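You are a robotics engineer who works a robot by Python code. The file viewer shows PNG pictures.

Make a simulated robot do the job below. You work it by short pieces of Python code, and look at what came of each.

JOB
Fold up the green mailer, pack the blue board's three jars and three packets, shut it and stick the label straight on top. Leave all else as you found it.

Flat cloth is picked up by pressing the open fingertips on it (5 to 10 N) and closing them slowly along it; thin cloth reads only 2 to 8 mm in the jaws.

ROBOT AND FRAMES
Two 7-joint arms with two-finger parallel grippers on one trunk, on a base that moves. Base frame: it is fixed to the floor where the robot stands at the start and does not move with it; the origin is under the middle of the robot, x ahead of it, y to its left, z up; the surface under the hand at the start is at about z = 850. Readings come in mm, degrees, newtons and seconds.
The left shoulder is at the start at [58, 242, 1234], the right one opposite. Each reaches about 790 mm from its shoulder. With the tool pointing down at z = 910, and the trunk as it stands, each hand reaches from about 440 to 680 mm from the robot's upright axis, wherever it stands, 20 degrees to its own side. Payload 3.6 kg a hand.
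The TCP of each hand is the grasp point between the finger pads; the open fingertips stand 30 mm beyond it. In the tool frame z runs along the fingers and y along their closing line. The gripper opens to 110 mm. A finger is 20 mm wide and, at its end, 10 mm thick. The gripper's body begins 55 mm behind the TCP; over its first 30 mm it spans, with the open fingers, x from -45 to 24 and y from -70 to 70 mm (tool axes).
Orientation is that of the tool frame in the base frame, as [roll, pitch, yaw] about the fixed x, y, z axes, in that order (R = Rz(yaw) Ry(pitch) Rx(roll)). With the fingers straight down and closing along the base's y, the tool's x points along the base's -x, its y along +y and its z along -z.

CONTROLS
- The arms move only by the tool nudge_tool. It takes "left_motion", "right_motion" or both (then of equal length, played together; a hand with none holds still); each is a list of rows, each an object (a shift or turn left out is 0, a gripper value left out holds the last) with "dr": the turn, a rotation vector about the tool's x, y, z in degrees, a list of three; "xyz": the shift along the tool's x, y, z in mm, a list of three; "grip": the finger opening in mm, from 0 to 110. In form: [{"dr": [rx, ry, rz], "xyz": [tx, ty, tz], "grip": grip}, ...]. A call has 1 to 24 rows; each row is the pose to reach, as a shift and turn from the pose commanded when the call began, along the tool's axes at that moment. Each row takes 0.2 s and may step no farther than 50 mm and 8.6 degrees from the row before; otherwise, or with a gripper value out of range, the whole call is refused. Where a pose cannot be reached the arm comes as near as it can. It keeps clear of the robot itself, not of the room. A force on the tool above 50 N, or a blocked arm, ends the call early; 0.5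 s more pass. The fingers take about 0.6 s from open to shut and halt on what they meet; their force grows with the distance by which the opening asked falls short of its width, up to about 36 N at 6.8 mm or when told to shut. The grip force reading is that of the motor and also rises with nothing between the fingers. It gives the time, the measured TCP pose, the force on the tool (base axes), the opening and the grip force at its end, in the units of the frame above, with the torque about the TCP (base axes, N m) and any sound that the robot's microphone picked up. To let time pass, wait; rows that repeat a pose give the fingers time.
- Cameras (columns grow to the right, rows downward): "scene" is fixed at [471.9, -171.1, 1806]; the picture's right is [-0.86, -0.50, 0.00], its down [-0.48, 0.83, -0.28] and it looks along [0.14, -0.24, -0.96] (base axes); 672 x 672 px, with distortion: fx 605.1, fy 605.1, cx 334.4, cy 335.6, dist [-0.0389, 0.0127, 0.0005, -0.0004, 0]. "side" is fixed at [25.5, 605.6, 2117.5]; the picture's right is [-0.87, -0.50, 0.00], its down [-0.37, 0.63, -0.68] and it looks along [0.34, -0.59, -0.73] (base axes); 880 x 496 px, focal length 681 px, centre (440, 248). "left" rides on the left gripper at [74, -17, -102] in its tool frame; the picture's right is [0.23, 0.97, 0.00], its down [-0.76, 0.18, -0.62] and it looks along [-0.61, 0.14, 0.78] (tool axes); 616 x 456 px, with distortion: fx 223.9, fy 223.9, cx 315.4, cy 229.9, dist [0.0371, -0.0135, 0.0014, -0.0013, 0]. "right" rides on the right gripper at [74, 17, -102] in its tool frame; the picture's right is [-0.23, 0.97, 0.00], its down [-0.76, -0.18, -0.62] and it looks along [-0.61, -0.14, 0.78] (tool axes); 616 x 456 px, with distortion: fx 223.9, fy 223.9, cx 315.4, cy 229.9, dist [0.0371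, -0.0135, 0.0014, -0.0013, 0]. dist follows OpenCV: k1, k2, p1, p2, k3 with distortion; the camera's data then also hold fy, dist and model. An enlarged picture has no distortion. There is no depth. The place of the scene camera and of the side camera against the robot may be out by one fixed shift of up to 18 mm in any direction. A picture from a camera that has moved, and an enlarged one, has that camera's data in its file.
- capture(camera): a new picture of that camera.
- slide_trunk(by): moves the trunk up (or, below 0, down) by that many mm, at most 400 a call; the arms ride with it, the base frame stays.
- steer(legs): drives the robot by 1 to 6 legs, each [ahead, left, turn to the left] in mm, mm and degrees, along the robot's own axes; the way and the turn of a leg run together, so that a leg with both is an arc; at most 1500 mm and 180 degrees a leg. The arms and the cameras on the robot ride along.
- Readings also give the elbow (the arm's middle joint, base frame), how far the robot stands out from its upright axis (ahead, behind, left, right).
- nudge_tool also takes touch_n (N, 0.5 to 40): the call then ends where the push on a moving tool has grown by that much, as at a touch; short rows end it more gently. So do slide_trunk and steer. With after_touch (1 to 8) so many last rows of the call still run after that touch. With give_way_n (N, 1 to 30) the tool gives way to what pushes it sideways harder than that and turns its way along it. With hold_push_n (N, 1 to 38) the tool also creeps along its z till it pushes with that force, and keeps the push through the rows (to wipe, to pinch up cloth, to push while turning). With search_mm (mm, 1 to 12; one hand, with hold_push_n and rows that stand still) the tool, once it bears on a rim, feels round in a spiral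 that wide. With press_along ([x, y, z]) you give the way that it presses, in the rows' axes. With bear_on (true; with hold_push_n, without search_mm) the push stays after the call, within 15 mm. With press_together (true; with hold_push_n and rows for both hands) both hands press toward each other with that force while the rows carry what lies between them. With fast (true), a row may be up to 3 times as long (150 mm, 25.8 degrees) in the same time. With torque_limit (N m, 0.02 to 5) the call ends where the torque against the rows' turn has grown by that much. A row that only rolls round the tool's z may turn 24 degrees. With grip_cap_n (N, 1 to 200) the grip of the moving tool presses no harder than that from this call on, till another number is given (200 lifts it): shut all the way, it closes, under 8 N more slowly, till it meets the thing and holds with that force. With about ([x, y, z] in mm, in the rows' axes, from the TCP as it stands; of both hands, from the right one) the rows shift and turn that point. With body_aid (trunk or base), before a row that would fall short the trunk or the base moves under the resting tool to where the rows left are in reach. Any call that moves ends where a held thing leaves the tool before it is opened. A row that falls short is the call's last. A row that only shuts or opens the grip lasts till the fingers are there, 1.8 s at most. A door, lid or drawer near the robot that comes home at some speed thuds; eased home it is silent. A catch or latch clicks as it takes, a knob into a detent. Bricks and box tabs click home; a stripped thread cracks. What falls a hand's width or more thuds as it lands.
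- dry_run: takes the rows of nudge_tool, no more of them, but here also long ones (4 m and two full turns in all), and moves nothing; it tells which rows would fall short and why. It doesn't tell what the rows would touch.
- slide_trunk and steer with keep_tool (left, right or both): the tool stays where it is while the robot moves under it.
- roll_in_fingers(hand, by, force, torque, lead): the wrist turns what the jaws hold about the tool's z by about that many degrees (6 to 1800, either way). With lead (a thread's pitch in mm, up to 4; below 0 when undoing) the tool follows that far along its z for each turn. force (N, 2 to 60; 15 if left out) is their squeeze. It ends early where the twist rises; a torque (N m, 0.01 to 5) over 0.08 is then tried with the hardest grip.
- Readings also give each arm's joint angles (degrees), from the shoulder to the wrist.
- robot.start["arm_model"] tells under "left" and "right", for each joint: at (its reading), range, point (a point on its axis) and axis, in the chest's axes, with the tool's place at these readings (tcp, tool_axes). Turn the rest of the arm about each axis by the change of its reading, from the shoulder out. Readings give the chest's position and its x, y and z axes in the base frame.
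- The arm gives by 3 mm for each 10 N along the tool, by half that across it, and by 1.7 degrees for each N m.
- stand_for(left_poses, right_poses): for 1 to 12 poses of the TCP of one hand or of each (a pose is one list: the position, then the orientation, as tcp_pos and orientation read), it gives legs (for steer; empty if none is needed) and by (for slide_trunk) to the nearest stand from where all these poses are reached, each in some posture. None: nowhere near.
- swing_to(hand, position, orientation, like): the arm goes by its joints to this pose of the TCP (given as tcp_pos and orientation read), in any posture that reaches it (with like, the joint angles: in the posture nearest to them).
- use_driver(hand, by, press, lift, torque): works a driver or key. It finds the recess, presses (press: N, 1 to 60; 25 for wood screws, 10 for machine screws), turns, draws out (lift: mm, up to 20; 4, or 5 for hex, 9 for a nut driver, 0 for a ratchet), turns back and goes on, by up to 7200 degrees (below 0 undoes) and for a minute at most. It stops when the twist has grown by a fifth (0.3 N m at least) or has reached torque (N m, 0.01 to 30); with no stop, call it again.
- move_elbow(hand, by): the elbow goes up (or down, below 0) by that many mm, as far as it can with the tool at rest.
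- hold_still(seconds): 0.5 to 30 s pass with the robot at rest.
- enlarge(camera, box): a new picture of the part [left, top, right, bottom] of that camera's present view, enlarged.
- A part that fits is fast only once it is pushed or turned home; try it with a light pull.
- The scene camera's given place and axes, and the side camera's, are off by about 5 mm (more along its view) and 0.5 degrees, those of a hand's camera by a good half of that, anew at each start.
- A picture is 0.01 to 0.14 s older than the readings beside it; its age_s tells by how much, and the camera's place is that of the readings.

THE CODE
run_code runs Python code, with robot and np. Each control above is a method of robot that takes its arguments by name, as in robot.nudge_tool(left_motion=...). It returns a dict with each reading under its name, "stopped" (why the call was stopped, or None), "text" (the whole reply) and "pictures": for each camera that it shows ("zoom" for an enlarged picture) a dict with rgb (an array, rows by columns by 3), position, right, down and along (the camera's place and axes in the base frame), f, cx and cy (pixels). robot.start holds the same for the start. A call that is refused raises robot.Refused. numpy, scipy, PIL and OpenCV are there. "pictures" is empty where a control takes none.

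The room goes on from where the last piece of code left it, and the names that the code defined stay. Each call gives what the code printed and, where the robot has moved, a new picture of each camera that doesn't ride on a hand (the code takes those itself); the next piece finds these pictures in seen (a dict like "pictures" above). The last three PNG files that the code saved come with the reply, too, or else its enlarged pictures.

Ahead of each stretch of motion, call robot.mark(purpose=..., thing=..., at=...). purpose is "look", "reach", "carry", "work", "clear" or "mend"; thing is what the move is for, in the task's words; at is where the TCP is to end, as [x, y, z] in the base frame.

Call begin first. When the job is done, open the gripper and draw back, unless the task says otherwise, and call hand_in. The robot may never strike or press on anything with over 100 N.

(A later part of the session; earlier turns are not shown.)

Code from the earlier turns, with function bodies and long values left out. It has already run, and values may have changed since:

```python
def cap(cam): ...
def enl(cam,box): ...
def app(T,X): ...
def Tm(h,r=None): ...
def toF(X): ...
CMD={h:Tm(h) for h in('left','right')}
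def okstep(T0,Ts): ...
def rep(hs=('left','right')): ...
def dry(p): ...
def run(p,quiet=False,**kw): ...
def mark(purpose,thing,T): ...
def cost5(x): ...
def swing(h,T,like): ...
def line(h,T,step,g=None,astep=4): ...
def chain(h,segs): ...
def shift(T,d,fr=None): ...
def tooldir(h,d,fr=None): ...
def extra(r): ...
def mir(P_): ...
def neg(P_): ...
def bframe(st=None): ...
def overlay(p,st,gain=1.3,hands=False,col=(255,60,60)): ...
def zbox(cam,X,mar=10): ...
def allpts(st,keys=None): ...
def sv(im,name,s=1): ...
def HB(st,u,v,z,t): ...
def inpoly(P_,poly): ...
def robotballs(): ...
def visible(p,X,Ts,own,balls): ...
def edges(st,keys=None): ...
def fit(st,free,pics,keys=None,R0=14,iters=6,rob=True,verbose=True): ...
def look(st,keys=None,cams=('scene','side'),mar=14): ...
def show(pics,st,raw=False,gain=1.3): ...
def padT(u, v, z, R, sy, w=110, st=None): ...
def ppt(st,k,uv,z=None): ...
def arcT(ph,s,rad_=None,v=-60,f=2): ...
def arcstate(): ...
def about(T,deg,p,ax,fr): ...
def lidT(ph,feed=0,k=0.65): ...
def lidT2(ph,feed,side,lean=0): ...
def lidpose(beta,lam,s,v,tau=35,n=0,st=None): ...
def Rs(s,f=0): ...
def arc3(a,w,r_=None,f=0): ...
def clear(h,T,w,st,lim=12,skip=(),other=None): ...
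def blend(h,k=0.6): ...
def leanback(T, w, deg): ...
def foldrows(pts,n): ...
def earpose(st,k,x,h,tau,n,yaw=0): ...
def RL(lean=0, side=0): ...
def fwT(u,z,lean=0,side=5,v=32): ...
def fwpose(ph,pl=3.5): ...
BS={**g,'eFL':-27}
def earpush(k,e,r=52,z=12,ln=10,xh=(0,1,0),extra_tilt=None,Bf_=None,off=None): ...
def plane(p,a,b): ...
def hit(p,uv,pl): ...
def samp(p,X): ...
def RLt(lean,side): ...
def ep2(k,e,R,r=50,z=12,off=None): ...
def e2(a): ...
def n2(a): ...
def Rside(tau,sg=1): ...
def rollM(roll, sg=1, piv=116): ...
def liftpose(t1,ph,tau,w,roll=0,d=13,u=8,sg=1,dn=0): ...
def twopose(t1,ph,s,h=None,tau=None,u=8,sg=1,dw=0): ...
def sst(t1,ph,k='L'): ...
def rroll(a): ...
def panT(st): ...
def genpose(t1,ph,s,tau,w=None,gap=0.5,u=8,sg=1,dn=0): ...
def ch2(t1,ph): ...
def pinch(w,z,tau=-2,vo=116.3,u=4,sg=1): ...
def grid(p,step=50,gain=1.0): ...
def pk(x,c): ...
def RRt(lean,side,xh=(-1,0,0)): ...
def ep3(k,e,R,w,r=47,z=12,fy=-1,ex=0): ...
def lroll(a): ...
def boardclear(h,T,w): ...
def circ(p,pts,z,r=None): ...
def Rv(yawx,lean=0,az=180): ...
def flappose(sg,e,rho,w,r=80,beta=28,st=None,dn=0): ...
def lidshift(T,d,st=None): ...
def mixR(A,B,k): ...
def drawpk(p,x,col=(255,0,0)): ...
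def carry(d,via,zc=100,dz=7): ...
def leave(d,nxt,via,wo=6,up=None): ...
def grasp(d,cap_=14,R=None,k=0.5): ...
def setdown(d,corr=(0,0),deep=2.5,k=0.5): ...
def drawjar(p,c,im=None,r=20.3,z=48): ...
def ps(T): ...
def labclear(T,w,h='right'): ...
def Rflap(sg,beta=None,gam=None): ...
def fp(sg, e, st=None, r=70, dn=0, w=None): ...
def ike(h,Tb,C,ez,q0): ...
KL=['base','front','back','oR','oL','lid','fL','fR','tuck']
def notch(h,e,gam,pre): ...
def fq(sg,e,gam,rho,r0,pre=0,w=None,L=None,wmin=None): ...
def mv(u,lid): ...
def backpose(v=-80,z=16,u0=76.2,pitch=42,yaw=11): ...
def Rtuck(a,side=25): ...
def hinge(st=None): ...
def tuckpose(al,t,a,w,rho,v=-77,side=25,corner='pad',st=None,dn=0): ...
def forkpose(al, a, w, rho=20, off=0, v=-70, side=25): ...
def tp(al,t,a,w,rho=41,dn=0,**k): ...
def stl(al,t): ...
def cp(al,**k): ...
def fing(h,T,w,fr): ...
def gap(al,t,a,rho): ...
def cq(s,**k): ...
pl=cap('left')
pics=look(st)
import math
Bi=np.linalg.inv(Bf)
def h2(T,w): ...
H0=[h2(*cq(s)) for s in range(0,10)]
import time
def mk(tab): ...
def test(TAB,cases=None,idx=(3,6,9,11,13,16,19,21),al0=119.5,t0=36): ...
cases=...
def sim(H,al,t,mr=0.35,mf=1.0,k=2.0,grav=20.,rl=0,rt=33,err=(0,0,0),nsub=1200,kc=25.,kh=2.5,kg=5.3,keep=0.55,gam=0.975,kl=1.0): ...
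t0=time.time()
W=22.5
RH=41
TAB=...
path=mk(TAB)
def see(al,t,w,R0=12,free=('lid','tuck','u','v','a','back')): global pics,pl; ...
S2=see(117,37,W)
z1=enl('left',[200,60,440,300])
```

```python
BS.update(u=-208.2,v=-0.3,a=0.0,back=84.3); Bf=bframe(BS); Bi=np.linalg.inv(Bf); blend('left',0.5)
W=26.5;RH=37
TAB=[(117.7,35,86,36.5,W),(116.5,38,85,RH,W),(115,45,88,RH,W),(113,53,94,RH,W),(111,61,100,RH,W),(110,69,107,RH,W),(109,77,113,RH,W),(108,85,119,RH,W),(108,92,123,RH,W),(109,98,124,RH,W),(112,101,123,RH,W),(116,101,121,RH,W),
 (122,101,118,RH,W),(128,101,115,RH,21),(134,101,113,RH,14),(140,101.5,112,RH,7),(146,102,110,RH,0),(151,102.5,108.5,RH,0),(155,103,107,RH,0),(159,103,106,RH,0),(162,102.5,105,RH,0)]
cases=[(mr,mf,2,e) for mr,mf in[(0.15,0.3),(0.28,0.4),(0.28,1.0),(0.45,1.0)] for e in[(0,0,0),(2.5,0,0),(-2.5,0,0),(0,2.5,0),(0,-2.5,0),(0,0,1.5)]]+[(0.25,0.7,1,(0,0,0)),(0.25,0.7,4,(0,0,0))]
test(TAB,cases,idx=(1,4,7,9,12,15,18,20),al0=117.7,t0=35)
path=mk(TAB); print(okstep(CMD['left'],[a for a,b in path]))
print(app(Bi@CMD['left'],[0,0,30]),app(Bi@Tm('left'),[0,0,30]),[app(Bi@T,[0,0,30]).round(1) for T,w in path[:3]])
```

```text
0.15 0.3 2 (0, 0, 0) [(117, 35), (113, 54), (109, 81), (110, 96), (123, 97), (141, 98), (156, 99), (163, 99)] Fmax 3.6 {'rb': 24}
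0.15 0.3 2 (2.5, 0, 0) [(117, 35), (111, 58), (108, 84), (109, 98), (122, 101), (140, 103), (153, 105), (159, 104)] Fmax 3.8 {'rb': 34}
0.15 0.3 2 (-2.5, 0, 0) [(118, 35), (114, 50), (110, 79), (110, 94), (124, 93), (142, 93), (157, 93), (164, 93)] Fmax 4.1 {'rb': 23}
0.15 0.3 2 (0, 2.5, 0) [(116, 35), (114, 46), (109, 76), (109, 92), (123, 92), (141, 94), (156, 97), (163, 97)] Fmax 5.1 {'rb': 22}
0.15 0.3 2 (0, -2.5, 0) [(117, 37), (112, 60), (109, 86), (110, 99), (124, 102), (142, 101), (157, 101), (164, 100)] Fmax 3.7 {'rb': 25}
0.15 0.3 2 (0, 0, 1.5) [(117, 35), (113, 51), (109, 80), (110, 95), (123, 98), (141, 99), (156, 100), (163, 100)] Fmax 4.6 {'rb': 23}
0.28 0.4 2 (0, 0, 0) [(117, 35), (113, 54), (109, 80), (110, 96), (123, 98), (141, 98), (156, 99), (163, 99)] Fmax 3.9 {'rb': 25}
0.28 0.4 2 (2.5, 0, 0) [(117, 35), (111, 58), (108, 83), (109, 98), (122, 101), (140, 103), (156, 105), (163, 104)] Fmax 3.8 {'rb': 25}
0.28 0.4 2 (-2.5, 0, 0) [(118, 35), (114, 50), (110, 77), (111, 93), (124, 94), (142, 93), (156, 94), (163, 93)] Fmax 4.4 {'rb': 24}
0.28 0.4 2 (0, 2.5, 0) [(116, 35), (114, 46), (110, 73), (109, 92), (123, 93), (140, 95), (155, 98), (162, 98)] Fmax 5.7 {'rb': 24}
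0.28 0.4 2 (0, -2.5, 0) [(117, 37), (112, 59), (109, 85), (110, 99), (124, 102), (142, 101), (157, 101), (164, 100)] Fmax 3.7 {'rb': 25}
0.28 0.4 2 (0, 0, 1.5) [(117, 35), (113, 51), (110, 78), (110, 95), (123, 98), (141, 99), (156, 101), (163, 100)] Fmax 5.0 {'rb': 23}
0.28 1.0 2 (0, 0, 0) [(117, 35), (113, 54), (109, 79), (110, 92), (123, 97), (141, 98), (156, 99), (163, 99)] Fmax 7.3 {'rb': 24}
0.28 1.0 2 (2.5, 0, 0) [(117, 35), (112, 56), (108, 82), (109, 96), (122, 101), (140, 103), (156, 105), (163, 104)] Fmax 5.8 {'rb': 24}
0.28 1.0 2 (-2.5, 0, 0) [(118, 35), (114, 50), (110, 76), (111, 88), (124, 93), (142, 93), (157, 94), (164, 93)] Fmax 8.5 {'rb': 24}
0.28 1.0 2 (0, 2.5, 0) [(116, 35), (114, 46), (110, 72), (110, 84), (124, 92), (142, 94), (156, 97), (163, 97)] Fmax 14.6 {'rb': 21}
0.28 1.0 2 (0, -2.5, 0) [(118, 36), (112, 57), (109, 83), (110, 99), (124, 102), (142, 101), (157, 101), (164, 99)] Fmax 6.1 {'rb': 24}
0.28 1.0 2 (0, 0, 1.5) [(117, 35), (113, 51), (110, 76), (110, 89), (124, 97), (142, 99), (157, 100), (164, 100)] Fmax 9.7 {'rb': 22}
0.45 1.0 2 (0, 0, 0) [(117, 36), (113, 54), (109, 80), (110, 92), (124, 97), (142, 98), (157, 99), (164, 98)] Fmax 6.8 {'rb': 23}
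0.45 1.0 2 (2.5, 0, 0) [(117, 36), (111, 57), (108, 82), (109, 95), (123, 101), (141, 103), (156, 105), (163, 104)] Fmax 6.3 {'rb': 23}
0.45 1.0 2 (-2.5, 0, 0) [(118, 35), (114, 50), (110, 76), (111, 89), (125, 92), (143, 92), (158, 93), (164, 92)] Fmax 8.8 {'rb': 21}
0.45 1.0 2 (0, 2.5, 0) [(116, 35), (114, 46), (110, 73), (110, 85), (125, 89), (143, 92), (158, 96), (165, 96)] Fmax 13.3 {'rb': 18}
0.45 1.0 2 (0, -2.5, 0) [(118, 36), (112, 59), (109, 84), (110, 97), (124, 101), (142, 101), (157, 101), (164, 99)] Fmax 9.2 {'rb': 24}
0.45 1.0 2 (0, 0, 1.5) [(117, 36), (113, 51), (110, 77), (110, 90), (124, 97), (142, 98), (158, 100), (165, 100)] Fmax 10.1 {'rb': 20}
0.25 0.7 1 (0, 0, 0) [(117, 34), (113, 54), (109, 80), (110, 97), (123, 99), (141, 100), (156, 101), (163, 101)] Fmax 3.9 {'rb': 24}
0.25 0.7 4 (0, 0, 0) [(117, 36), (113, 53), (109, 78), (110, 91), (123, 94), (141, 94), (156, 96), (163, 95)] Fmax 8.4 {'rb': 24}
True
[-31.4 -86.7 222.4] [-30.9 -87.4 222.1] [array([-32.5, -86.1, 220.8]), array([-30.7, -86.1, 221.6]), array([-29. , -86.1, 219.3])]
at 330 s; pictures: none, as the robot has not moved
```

```python
mark('work','mailer lid: bend the tuck flap in',path[9][0])
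r=run({'left':path[1:7]})
S2=see(109,77,W,R0=18); z1=enl('left',[200,60,440,300]); show([pics[0],z1],S2,raw=True,gain=1.6)
```

```text
L tip [-228.3  -86.5  205.5] z [0.36, -0.43, -0.83] x [0.17, 0.9, -0.39] F [-3.7  0.4  8.8] w 27.9 g 6.8 err [-2.   0.1  2.8] 0.5deg q [  77    8  -72  114   87 -106   33] elb [-294.  278.  287.]
fit {'lid': 26.8, 'tuck': 65.4} n 422 inl 0.86
fit {'lid': 23.9, 'tuck': 66.4, 'u': -207.0, 'v': -0.2, 'a': -0.3, 'back': 86.5} n 428 inl 0.92
al 110.4 t 66.4
1 pad tip [[323.7, -95.3, -5.7], [320.0, -77.2, 2.0]] back tip [[314.8, -95.3, -10.1], [311.1, -77.2, -2.4]]
-1 pad tip [[347.4, -95.5, 6.2], [343.7, -77.4, 13.9]] back tip [[356.4, -95.6, 10.6], [352.7, -77.5, 18.3]]
R tip [-118.3  -77.9   17. ] z [-0.16, 0.72, -0.67] x [0.14, -0.66, -0.74] F [ 0.9 -0.5 -0.9] w 0.0 g 27.3 err [ 0.1 -0.4  1.1] 0.4deg q [ 50  25 -43  65 120 -97 -52] elb [-353. -339.  186.]
at 332 s; pictures: scene, side, a.png, b.png
```

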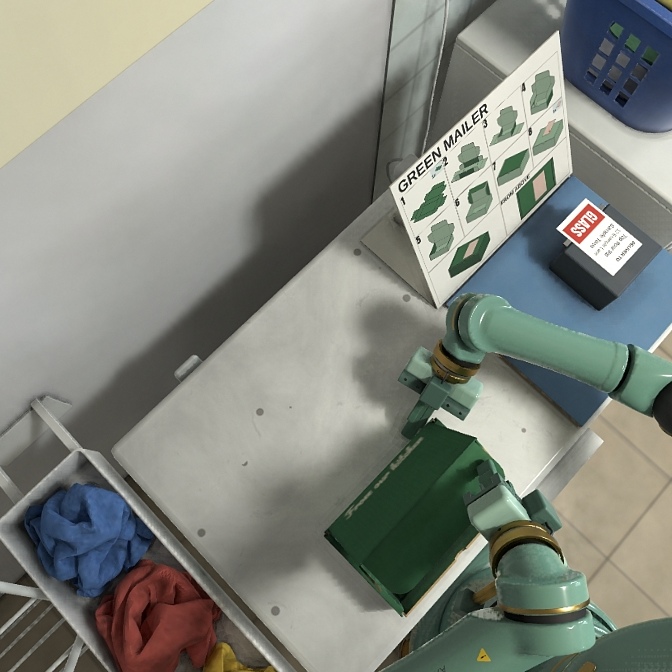

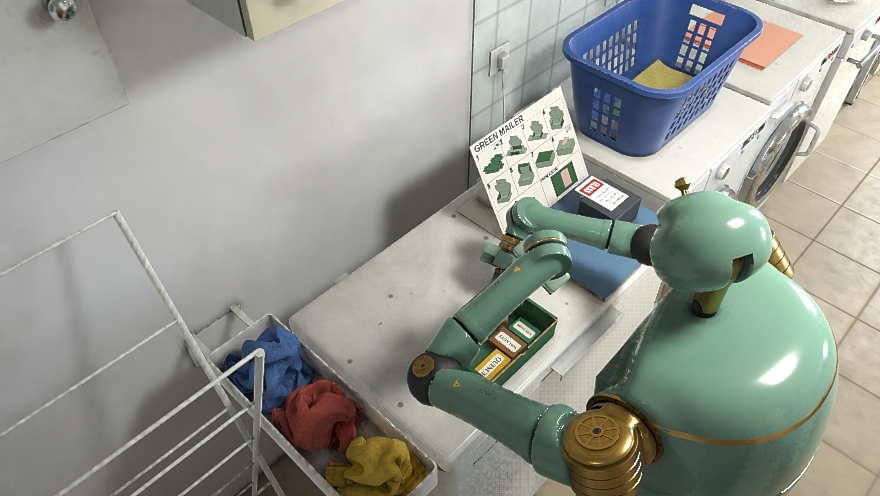

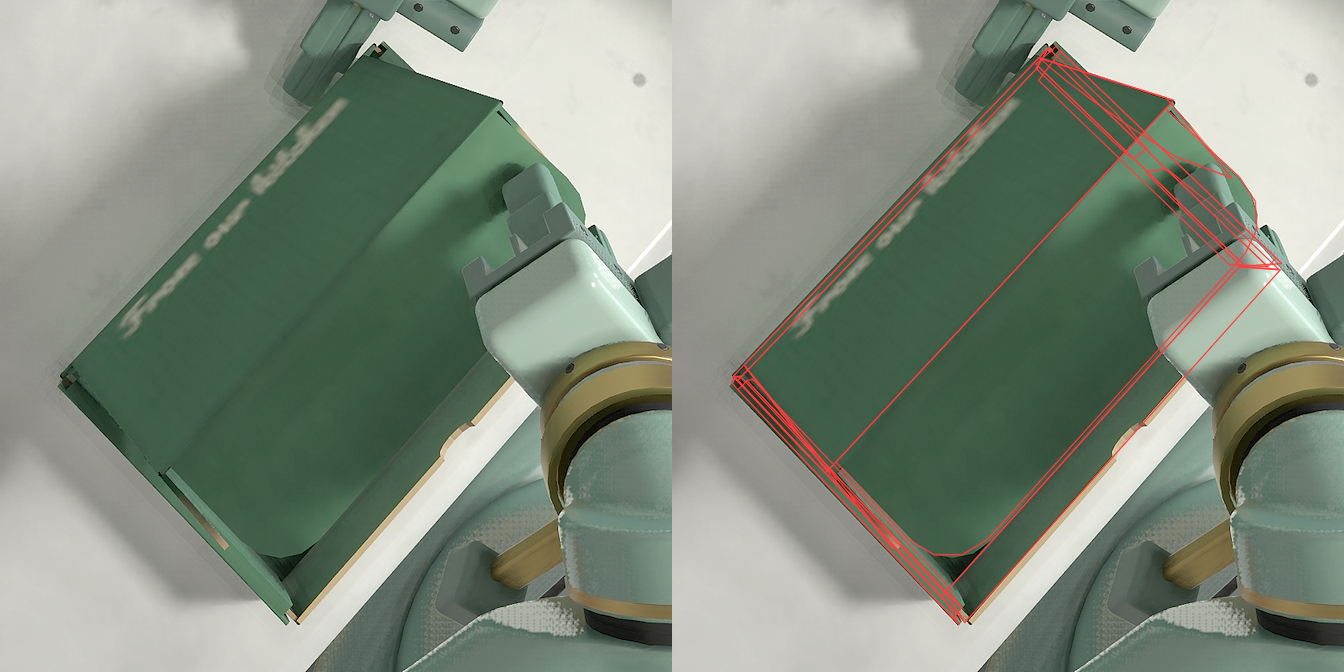

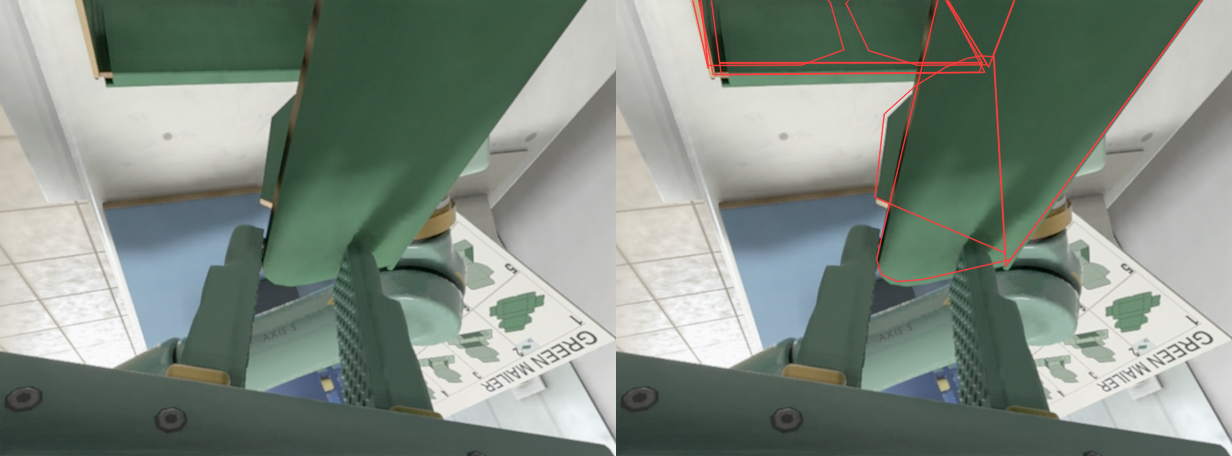

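```python
BS.update(u=-207.6,v=-0.3,a=0.0,back=85.0); Bf=bframe(BS); Bi=np.linalg.inv(Bf)
RH=34;W=26.5
TAB=[(110.4,66.4,113,RH,W),(109,75,119,RH,W),(107.5,83,125,RH,W),(106,90,130,RH,W),(106.5,96,130,RH,31),(108.5,101,128,RH,31),(112,102,125,RH,31),(116,102,122,RH,31),
 (122,102,118,RH,31),(128,102,115,RH,24),(134,102,113,RH,16),(140,102,112,RH,8),(146,102.5,110,RH,0),(151,103,108.5,RH,0),(155,103,107,RH,0),(159,103,106,RH,0),(161,103,105,RH,0)]
def test(TAB,cases,idx,al0,t0,rl=20,rt=36):
    H=[h2(*x) for x in mk(TAB)]
    for mr,mf,k,e in cases:
        o=sim(H,al0,t0,mr,mf,k=k,rl=rl,rt=rt,err=e); print(mr,mf,k,e,[o[i-1][:2] for i in idx],'Fmax',max(x[2] for x in o),o[-1][3])
cases=[(mr,mf,2.5,e) for mr,mf in[(0.18,0.6),(0.28,1.0),(0.45,1.2)] for e in[(0,0,0),(2.5,0,0),(-2.5,0,0),(0,2.5,0),(0,-2.5,0)]]
test(TAB,cases,(1,3,5,8,11,14,16),110.4,66.4)
path=mk(TAB); print(okstep(CMD['left'],[a for a,b in path[1:]])); dry({'left':path[1:]})
print(app(Bi@CMD['left'],[0,0,30]),app(Bi@Tm('left'),[0,0,30]))
for (al,t,a,rho,w),(T,_) in zip(TAB,path): print(al,t,a,app(Bi@T,[0,0,30]).round(1),clear('left',T,w,stl(al,t),lim=8))
```

```text
0.18 0.6 2.5 (0, 0, 0) [(110, 71), (106, 86), (110, 97), (123, 96), (141, 96), (156, 97), (162, 97)] Fmax 5.1 {'rb': 21}
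0.18 0.6 2.5 (2.5, 0, 0) [(108, 73), (105, 88), (108, 100), (122, 101), (140, 102), (155, 103), (162, 103)] Fmax 5.3 {'rb': 22}
0.18 0.6 2.5 (-2.5, 0, 0) [(111, 69), (107, 84), (111, 94), (124, 92), (142, 90), (157, 91), (163, 90)] Fmax 4.9 {'rb': 20}
0.18 0.6 2.5 (0, 2.5, 0) [(110, 66), (107, 81), (110, 91), (123, 91), (141, 92), (156, 95), (162, 95)] Fmax 5.7 {'rb': 20}
0.18 0.6 2.5 (0, -2.5, 0) [(110, 74), (106, 89), (109, 102), (123, 101), (141, 100), (156, 99), (162, 99)] Fmax 5.3 {'rb': 23}
0.28 1.0 2.5 (0, 0, 0) [(109, 72), (106, 87), (109, 98), (122, 97), (140, 97), (155, 98), (161, 98)] Fmax 4.6 {'rb': 23}
0.28 1.0 2.5 (2.5, 0, 0) [(108, 73), (105, 88), (108, 101), (121, 101), (140, 102), (155, 103), (161, 103)] Fmax 5.0 {'rb': 24}
0.28 1.0 2.5 (-2.5, 0, 0) [(111, 70), (107, 84), (110, 96), (123, 93), (141, 92), (156, 92), (162, 92)] Fmax 4.4 {'rb': 23}
0.28 1.0 2.5 (0, 2.5, 0) [(110, 67), (107, 82), (109, 94), (123, 91), (141, 92), (156, 95), (162, 95)] Fmax 5.4 {'rb': 20}
0.28 1.0 2.5 (0, -2.5, 0) [(109, 74), (106, 89), (109, 102), (123, 101), (141, 100), (156, 99), (162, 99)] Fmax 5.4 {'rb': 24}
0.45 1.2 2.5 (0, 0, 0) [(109, 72), (106, 87), (109, 98), (122, 97), (140, 97), (155, 98), (161, 98)] Fmax 4.6 {'rb': 24}
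0.45 1.2 2.5 (2.5, 0, 0) [(108, 74), (105, 89), (108, 101), (121, 101), (140, 102), (155, 103), (161, 103)] Fmax 4.9 {'rb': 24}
0.45 1.2 2.5 (-2.5, 0, 0) [(111, 70), (107, 85), (110, 96), (123, 93), (141, 92), (156, 92), (161, 92)] Fmax 4.3 {'rb': 23}
0.45 1.2 2.5 (0, 2.5, 0) [(110, 67), (107, 82), (109, 94), (122, 92), (140, 94), (155, 96), (161, 96)] Fmax 4.8 {'rb': 22}
0.45 1.2 2.5 (0, -2.5, 0) [(109, 75), (106, 89), (109, 102), (123, 101), (141, 100), (156, 99), (162, 99)] Fmax 5.2 {'rb': 24}
True
dry(16 rows): every row is in reach
[-18.8 -86.1 202.6] [-20.7 -86.2 205.5]
110.4 66.4 113 [-19.4 -86.1 207.2] ['f+/tuck 1', 'f-/tuck -1']
109 75 119 [-15.9 -86.1 202.7] ['f+/tuck 1', 'f-/tuck -1']
107.5 83 125 [-11.6 -86.1 198.7] ['f+/tuck 1', 'f-/tuck -1']
106 90 130 [ -6.9 -86.1 195.4] ['f+/tuck 1', 'f-/tuck -1']
106.5 96 130 [ -8.7 -86.1 189.9] ['f+/tuck 1', 'f-/tuck 2']
108.5 101 128 [-12.1 -86.1 185.1] ['f+/tuck 1', 'f-/tuck 2']
112 102 125 [-19.4 -86.1 180.5] ['f+/tuck 0', 'f-/tuck 2']
116 102 122 [-28.2 -86.1 176.1] ['f+/tuck 0', 'f-/tuck 5']
122 102 118 [-40.5 -86.1 168.4] ['f+/tuck 0']
128 102 115 [-48.5 -86.1 160.7] ['f+/tuck 0']
134 102 113 [-54.5 -86.1 151.4] ['f+/tuck 0']
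140 102 112 [-59.1 -86.1 140.8] ['f+/tuck 0']
146 102.5 110 [-62.1 -86.1 129.2] ['f+/tuck 0', 'f-/tuck 8']
151 103 108.5 [-66.5 -86.1 117.9] ['f+/tuck 0']
155 103 107 [-69.5 -86.1 108.7] ['f+/tuck 0']
159 103 106 [-71.8 -86.1  99.1] ['f+/lid 7', 'f+/tuck 0']
161 103 105 [-72.7 -86.1  94.4] ['f+/lid 5', 'f+/tuck 0']
at 332 s; pictures: scene, side
```

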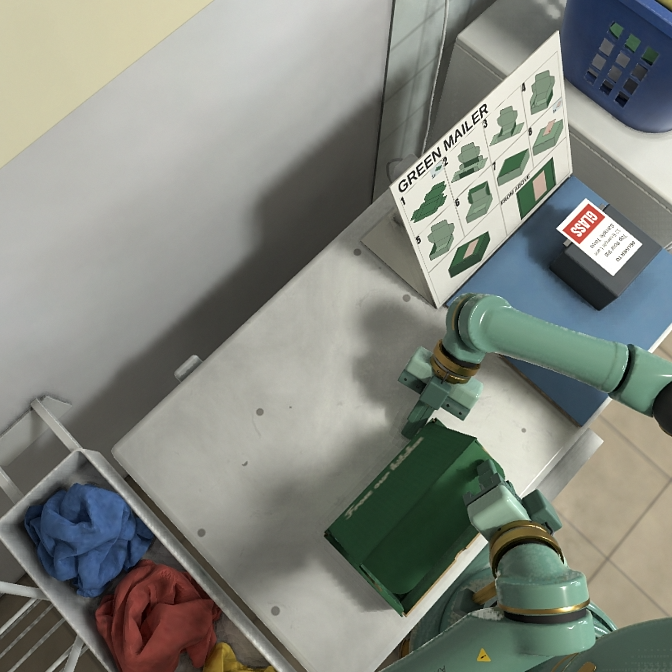

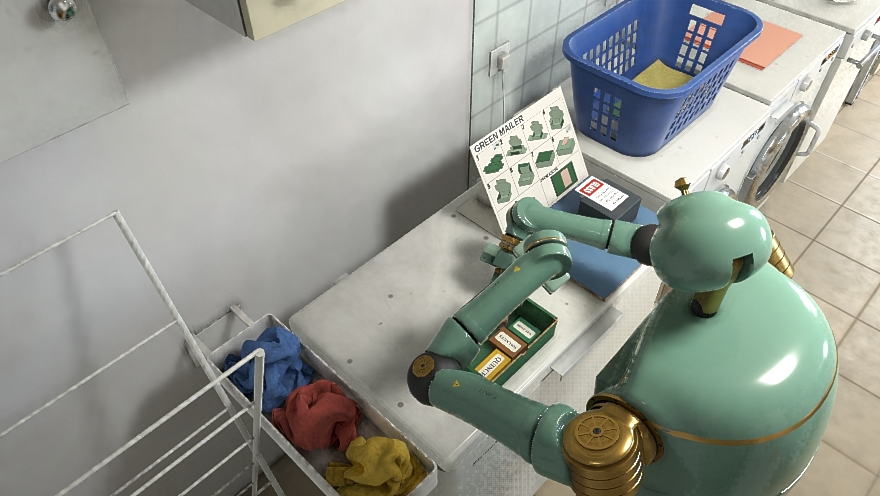

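```python
path=[tp(al,t,a,w,rho,dn=-2.5) for al,t,a,rho,w in TAB]
mark('work','mailer lid: bend the tuck flap in and shut the lid',path[8][0])
r=run({'left':path[1:9]})
S2=see(122,100,31,R0=18); z1=enl('left',[160,20,460,320]); show([pics[0],z1,pics[1]],S2,raw=True,gain=1.6)
```

```text
L tip [-246.3  -86.4  168.3] z [0.43, -0.42, -0.8] x [0.2, 0.91, -0.37] F [-2.5 -1.5  6.5] w 30.9 g 0.0 err [-0.1 -0.   1.5] 0.5deg q [  72    9  -77  120   75 -106   35] elb [-309.  283.  259.]
fit {'lid': 36.6, 'tuck': 101.3} n 662 inl 0.91
fit {'lid': 36.7, 'tuck': 100.7, 'u': -206.4, 'v': -0.1, 'a': 0.0, 'back': 85.2} n 668 inl 0.95
al 121.9 t 100.7
1 pad tip [[317.7, -95.4, -9.3], [319.7, -77.2, -1.2]] back tip [[308.0, -95.4, -6.9], [310.0, -77.2, 1.3]]
-1 pad tip [[347.8, -95.3, -16.9], [349.8, -77.2, -8.7]] back tip [[357.5, -95.3, -19.3], [359.5, -77.1, -11.1]]
R tip [-118.3  -78.1   16.9] z [-0.16, 0.72, -0.67] x [0.14, -0.66, -0.74] F [ 1.3 -0.3 -0.3] w 0.0 g 27.9 err [ 0.2 -0.6  1. ] 0.4deg q [ 50  25 -43  65 120 -97 -52] elb [-353. -339.  186.]
at 334 s; pictures: scene, side, a.png, b.png, c.png
```

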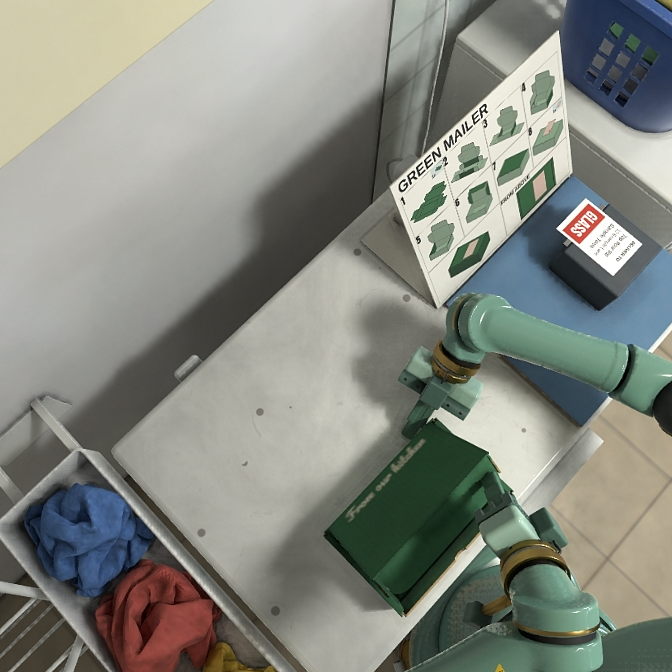

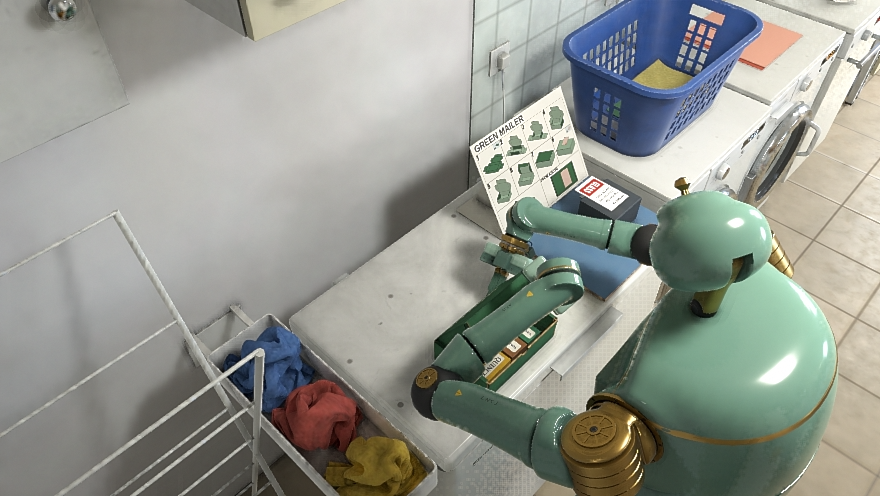

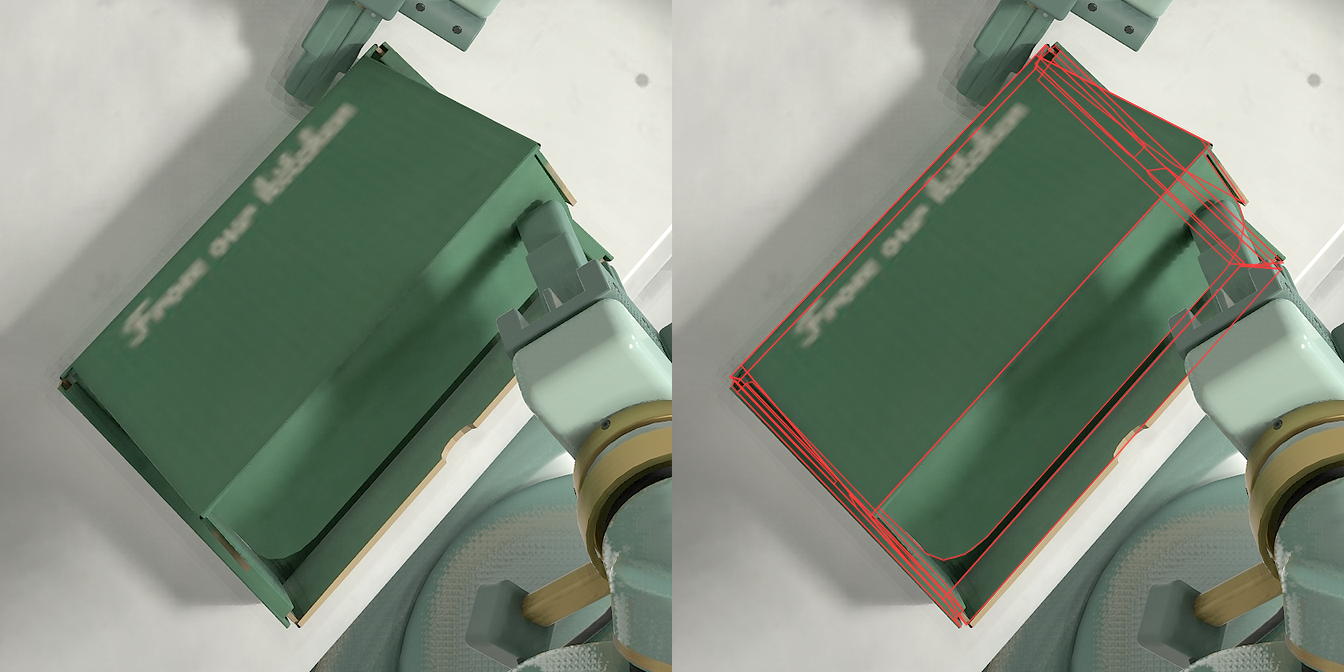

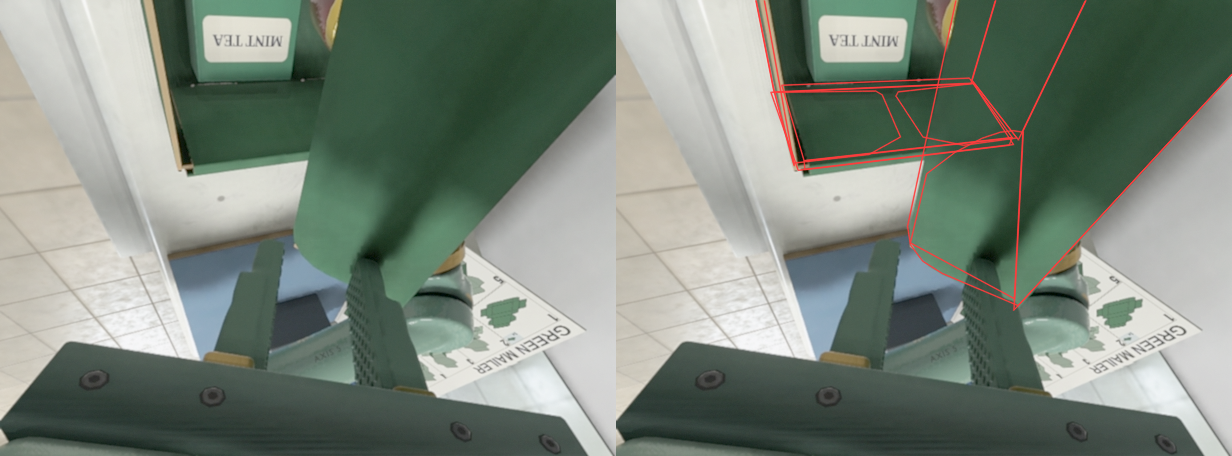

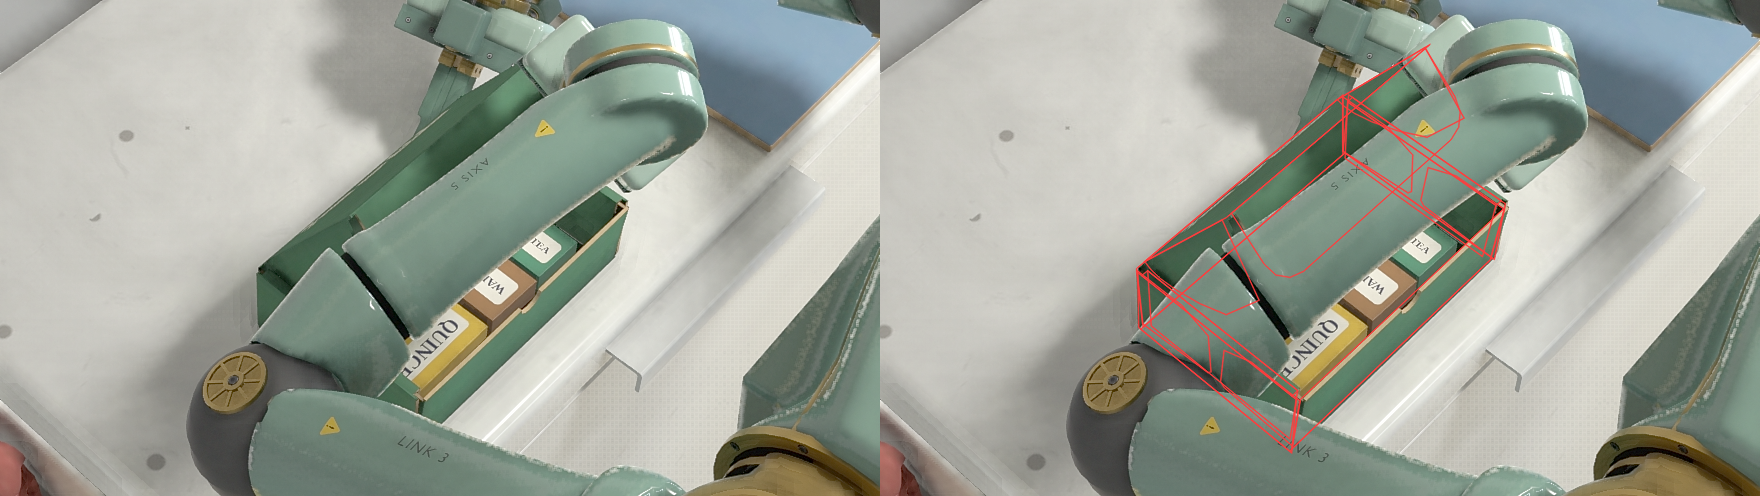

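```python
S3=fit(S2,['lid','tuck','fL','fR','u','v','a','back','front'],pics+[pl],KL,R0=4)
B3=bframe(S3)
za=zbox('scene',app(B3,np.array([[80,105,69],[-20,105,130],[0,115,69]])),6)
zb=zbox('side',app(B3,np.array([[80,105,69],[-20,105,130],[0,115,69]])),6)
zc=zbox('scene',app(B3,np.array([[80,-105,69],[-20,-105,130],[0,-115,69]])),6)
show([za,zb,zc],S3,raw=True,gain=2.0)
```

```text
fit {'lid': 36.7, 'tuck': 100.7, 'fL': 86.1, 'fR': 88.5, 'u': -206.5, 'v': -0.1, 'a': 0.0, 'back': 85.2, 'front': 87.3} n 672 inl 0.95
at 334 s; pictures: a.png, b.png, c.png
```

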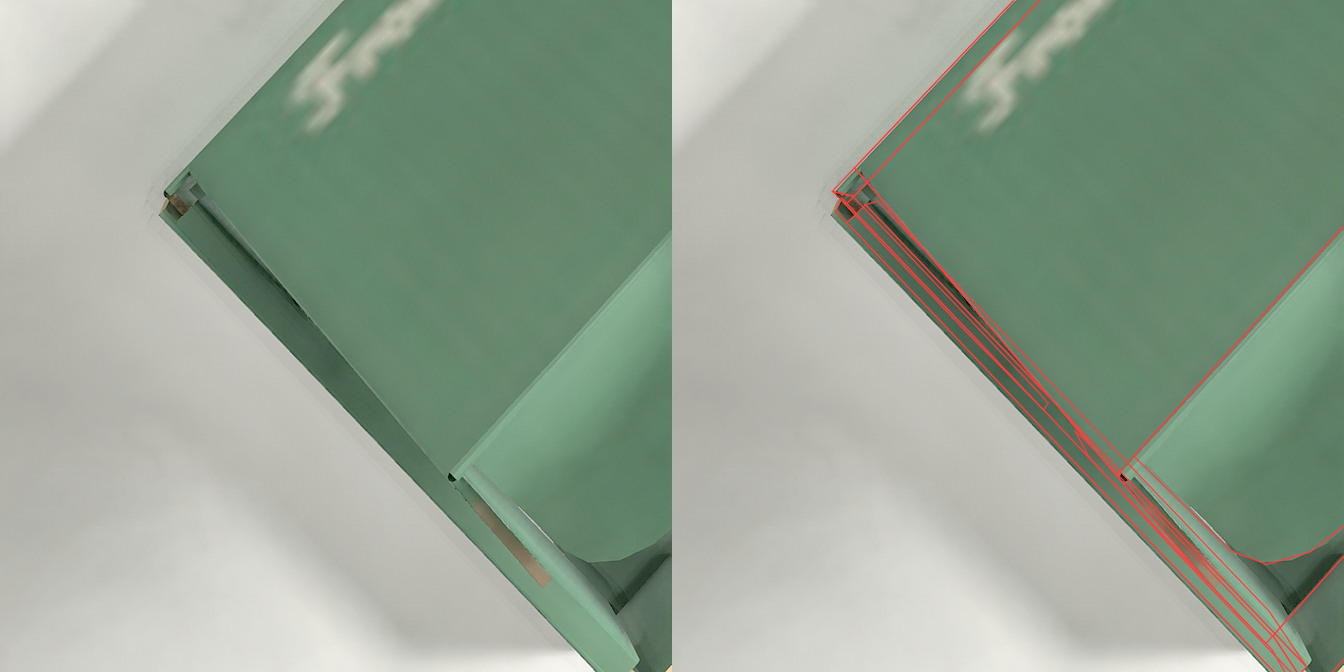

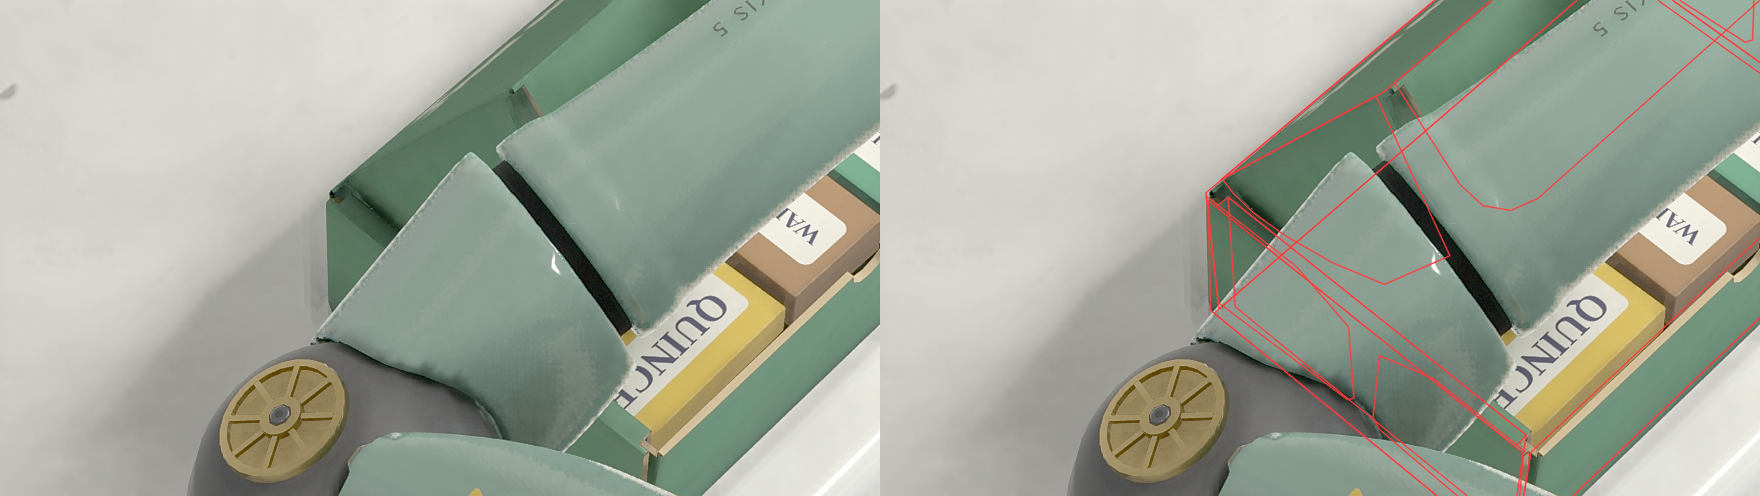

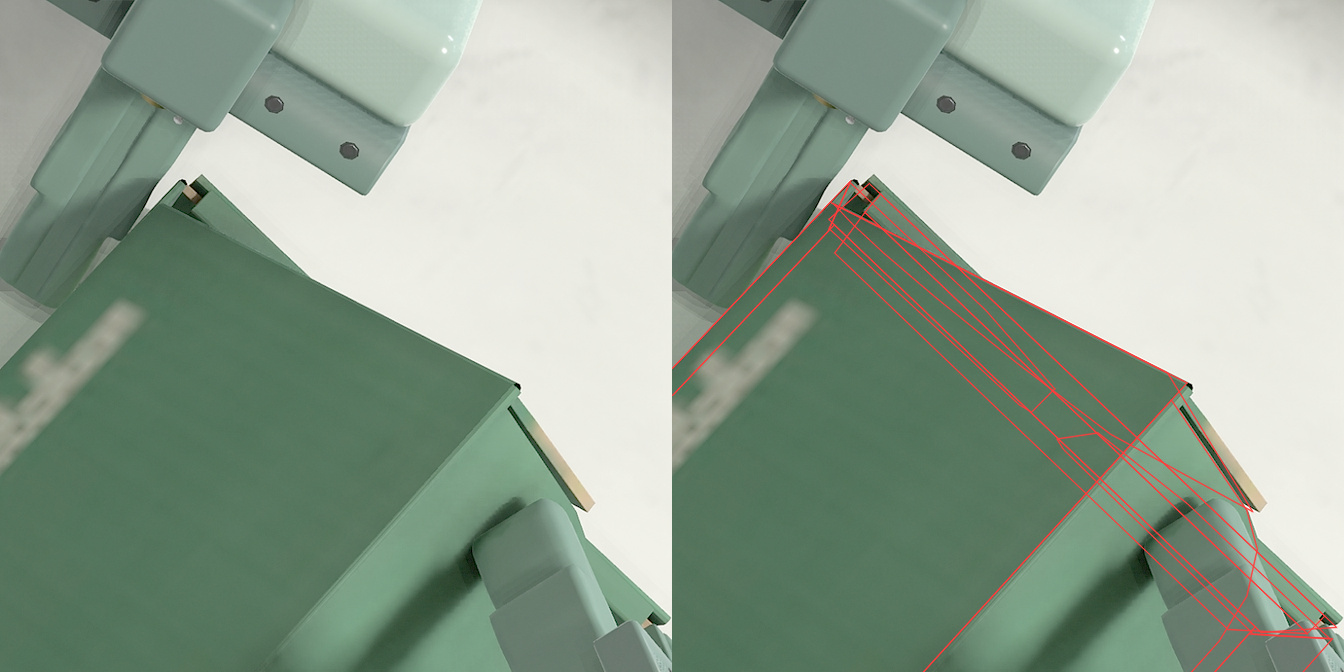

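```python
mark('work','mailer lid: shut it',path[13][0])
r=run({'left':path[9:14]})
S2=see(151,101,0,R0=14); z1=enl('left',[160,20,460,320])
S3=fit(S2,['lid','tuck','fL','fR','u','v','a','back','front'],pics+[pl],KL,R0=4)
print('tuck tip',ppt(S3,'tuck',(348.8,0)),'front top',ppt(S3,'front',(-141,0)))
show([pics[0],z1,pics[1]],S3,raw=True,gain=1.6)
```

```text
L tip [-273.7  -85.7  116.5] z [0.28, -0.42, -0.86] x [0.13, 0.91, -0.4] F [-5.6  0.1  3.3] w 0.6 g 0.0 err [-1.7  0.6 -0.7] 0.4deg q [  66   10  -78  117   77 -102   33] elb [-321.  287.  232.]
fit {'lid': 66.4, 'tuck': 93.4} n 539 inl 0.80
fit {'lid': 67.8, 'tuck': 91.9, 'u': -207.0, 'v': -0.8, 'a': 0.3, 'back': 84.1} n 545 inl 0.86
al 151.89999999999998 t 91.9
1 pad tip [[310.9, -93.7, -9.4], [316.9, -75.5, -3.4]] back tip [[303.9, -93.7, -2.3], [309.9, -75.6, 3.8]]
-1 pad tip [[310.9, -93.7, -9.4], [316.9, -75.5, -3.4]] back tip [[317.9, -93.6, -16.6], [323.9, -75.5, -10.5]]
R tip [-118.7  -77.8   17.2] z [-0.16, 0.72, -0.67] x [0.14, -0.66, -0.74] F [3.1 1.1 1.5] w 0.0 g 27.4 err [-0.2 -0.2  1.3] 0.5deg q [ 50  25 -43  65 121 -97 -52] elb [-353. -339.  186.]
fit {'lid': 68.2, 'tuck': 91.9, 'fL': 86.9, 'fR': 77.2, 'u': -207.3, 'v': -0.7, 'a': 0.3, 'back': 83.7, 'front': 88.1} n 566 inl 0.87
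tuck tip [-75.1  -0.   81.6] front top [-75.3   0.   69.4]
at 335 s; pictures: scene, side, a.png, b.png, c.png
```

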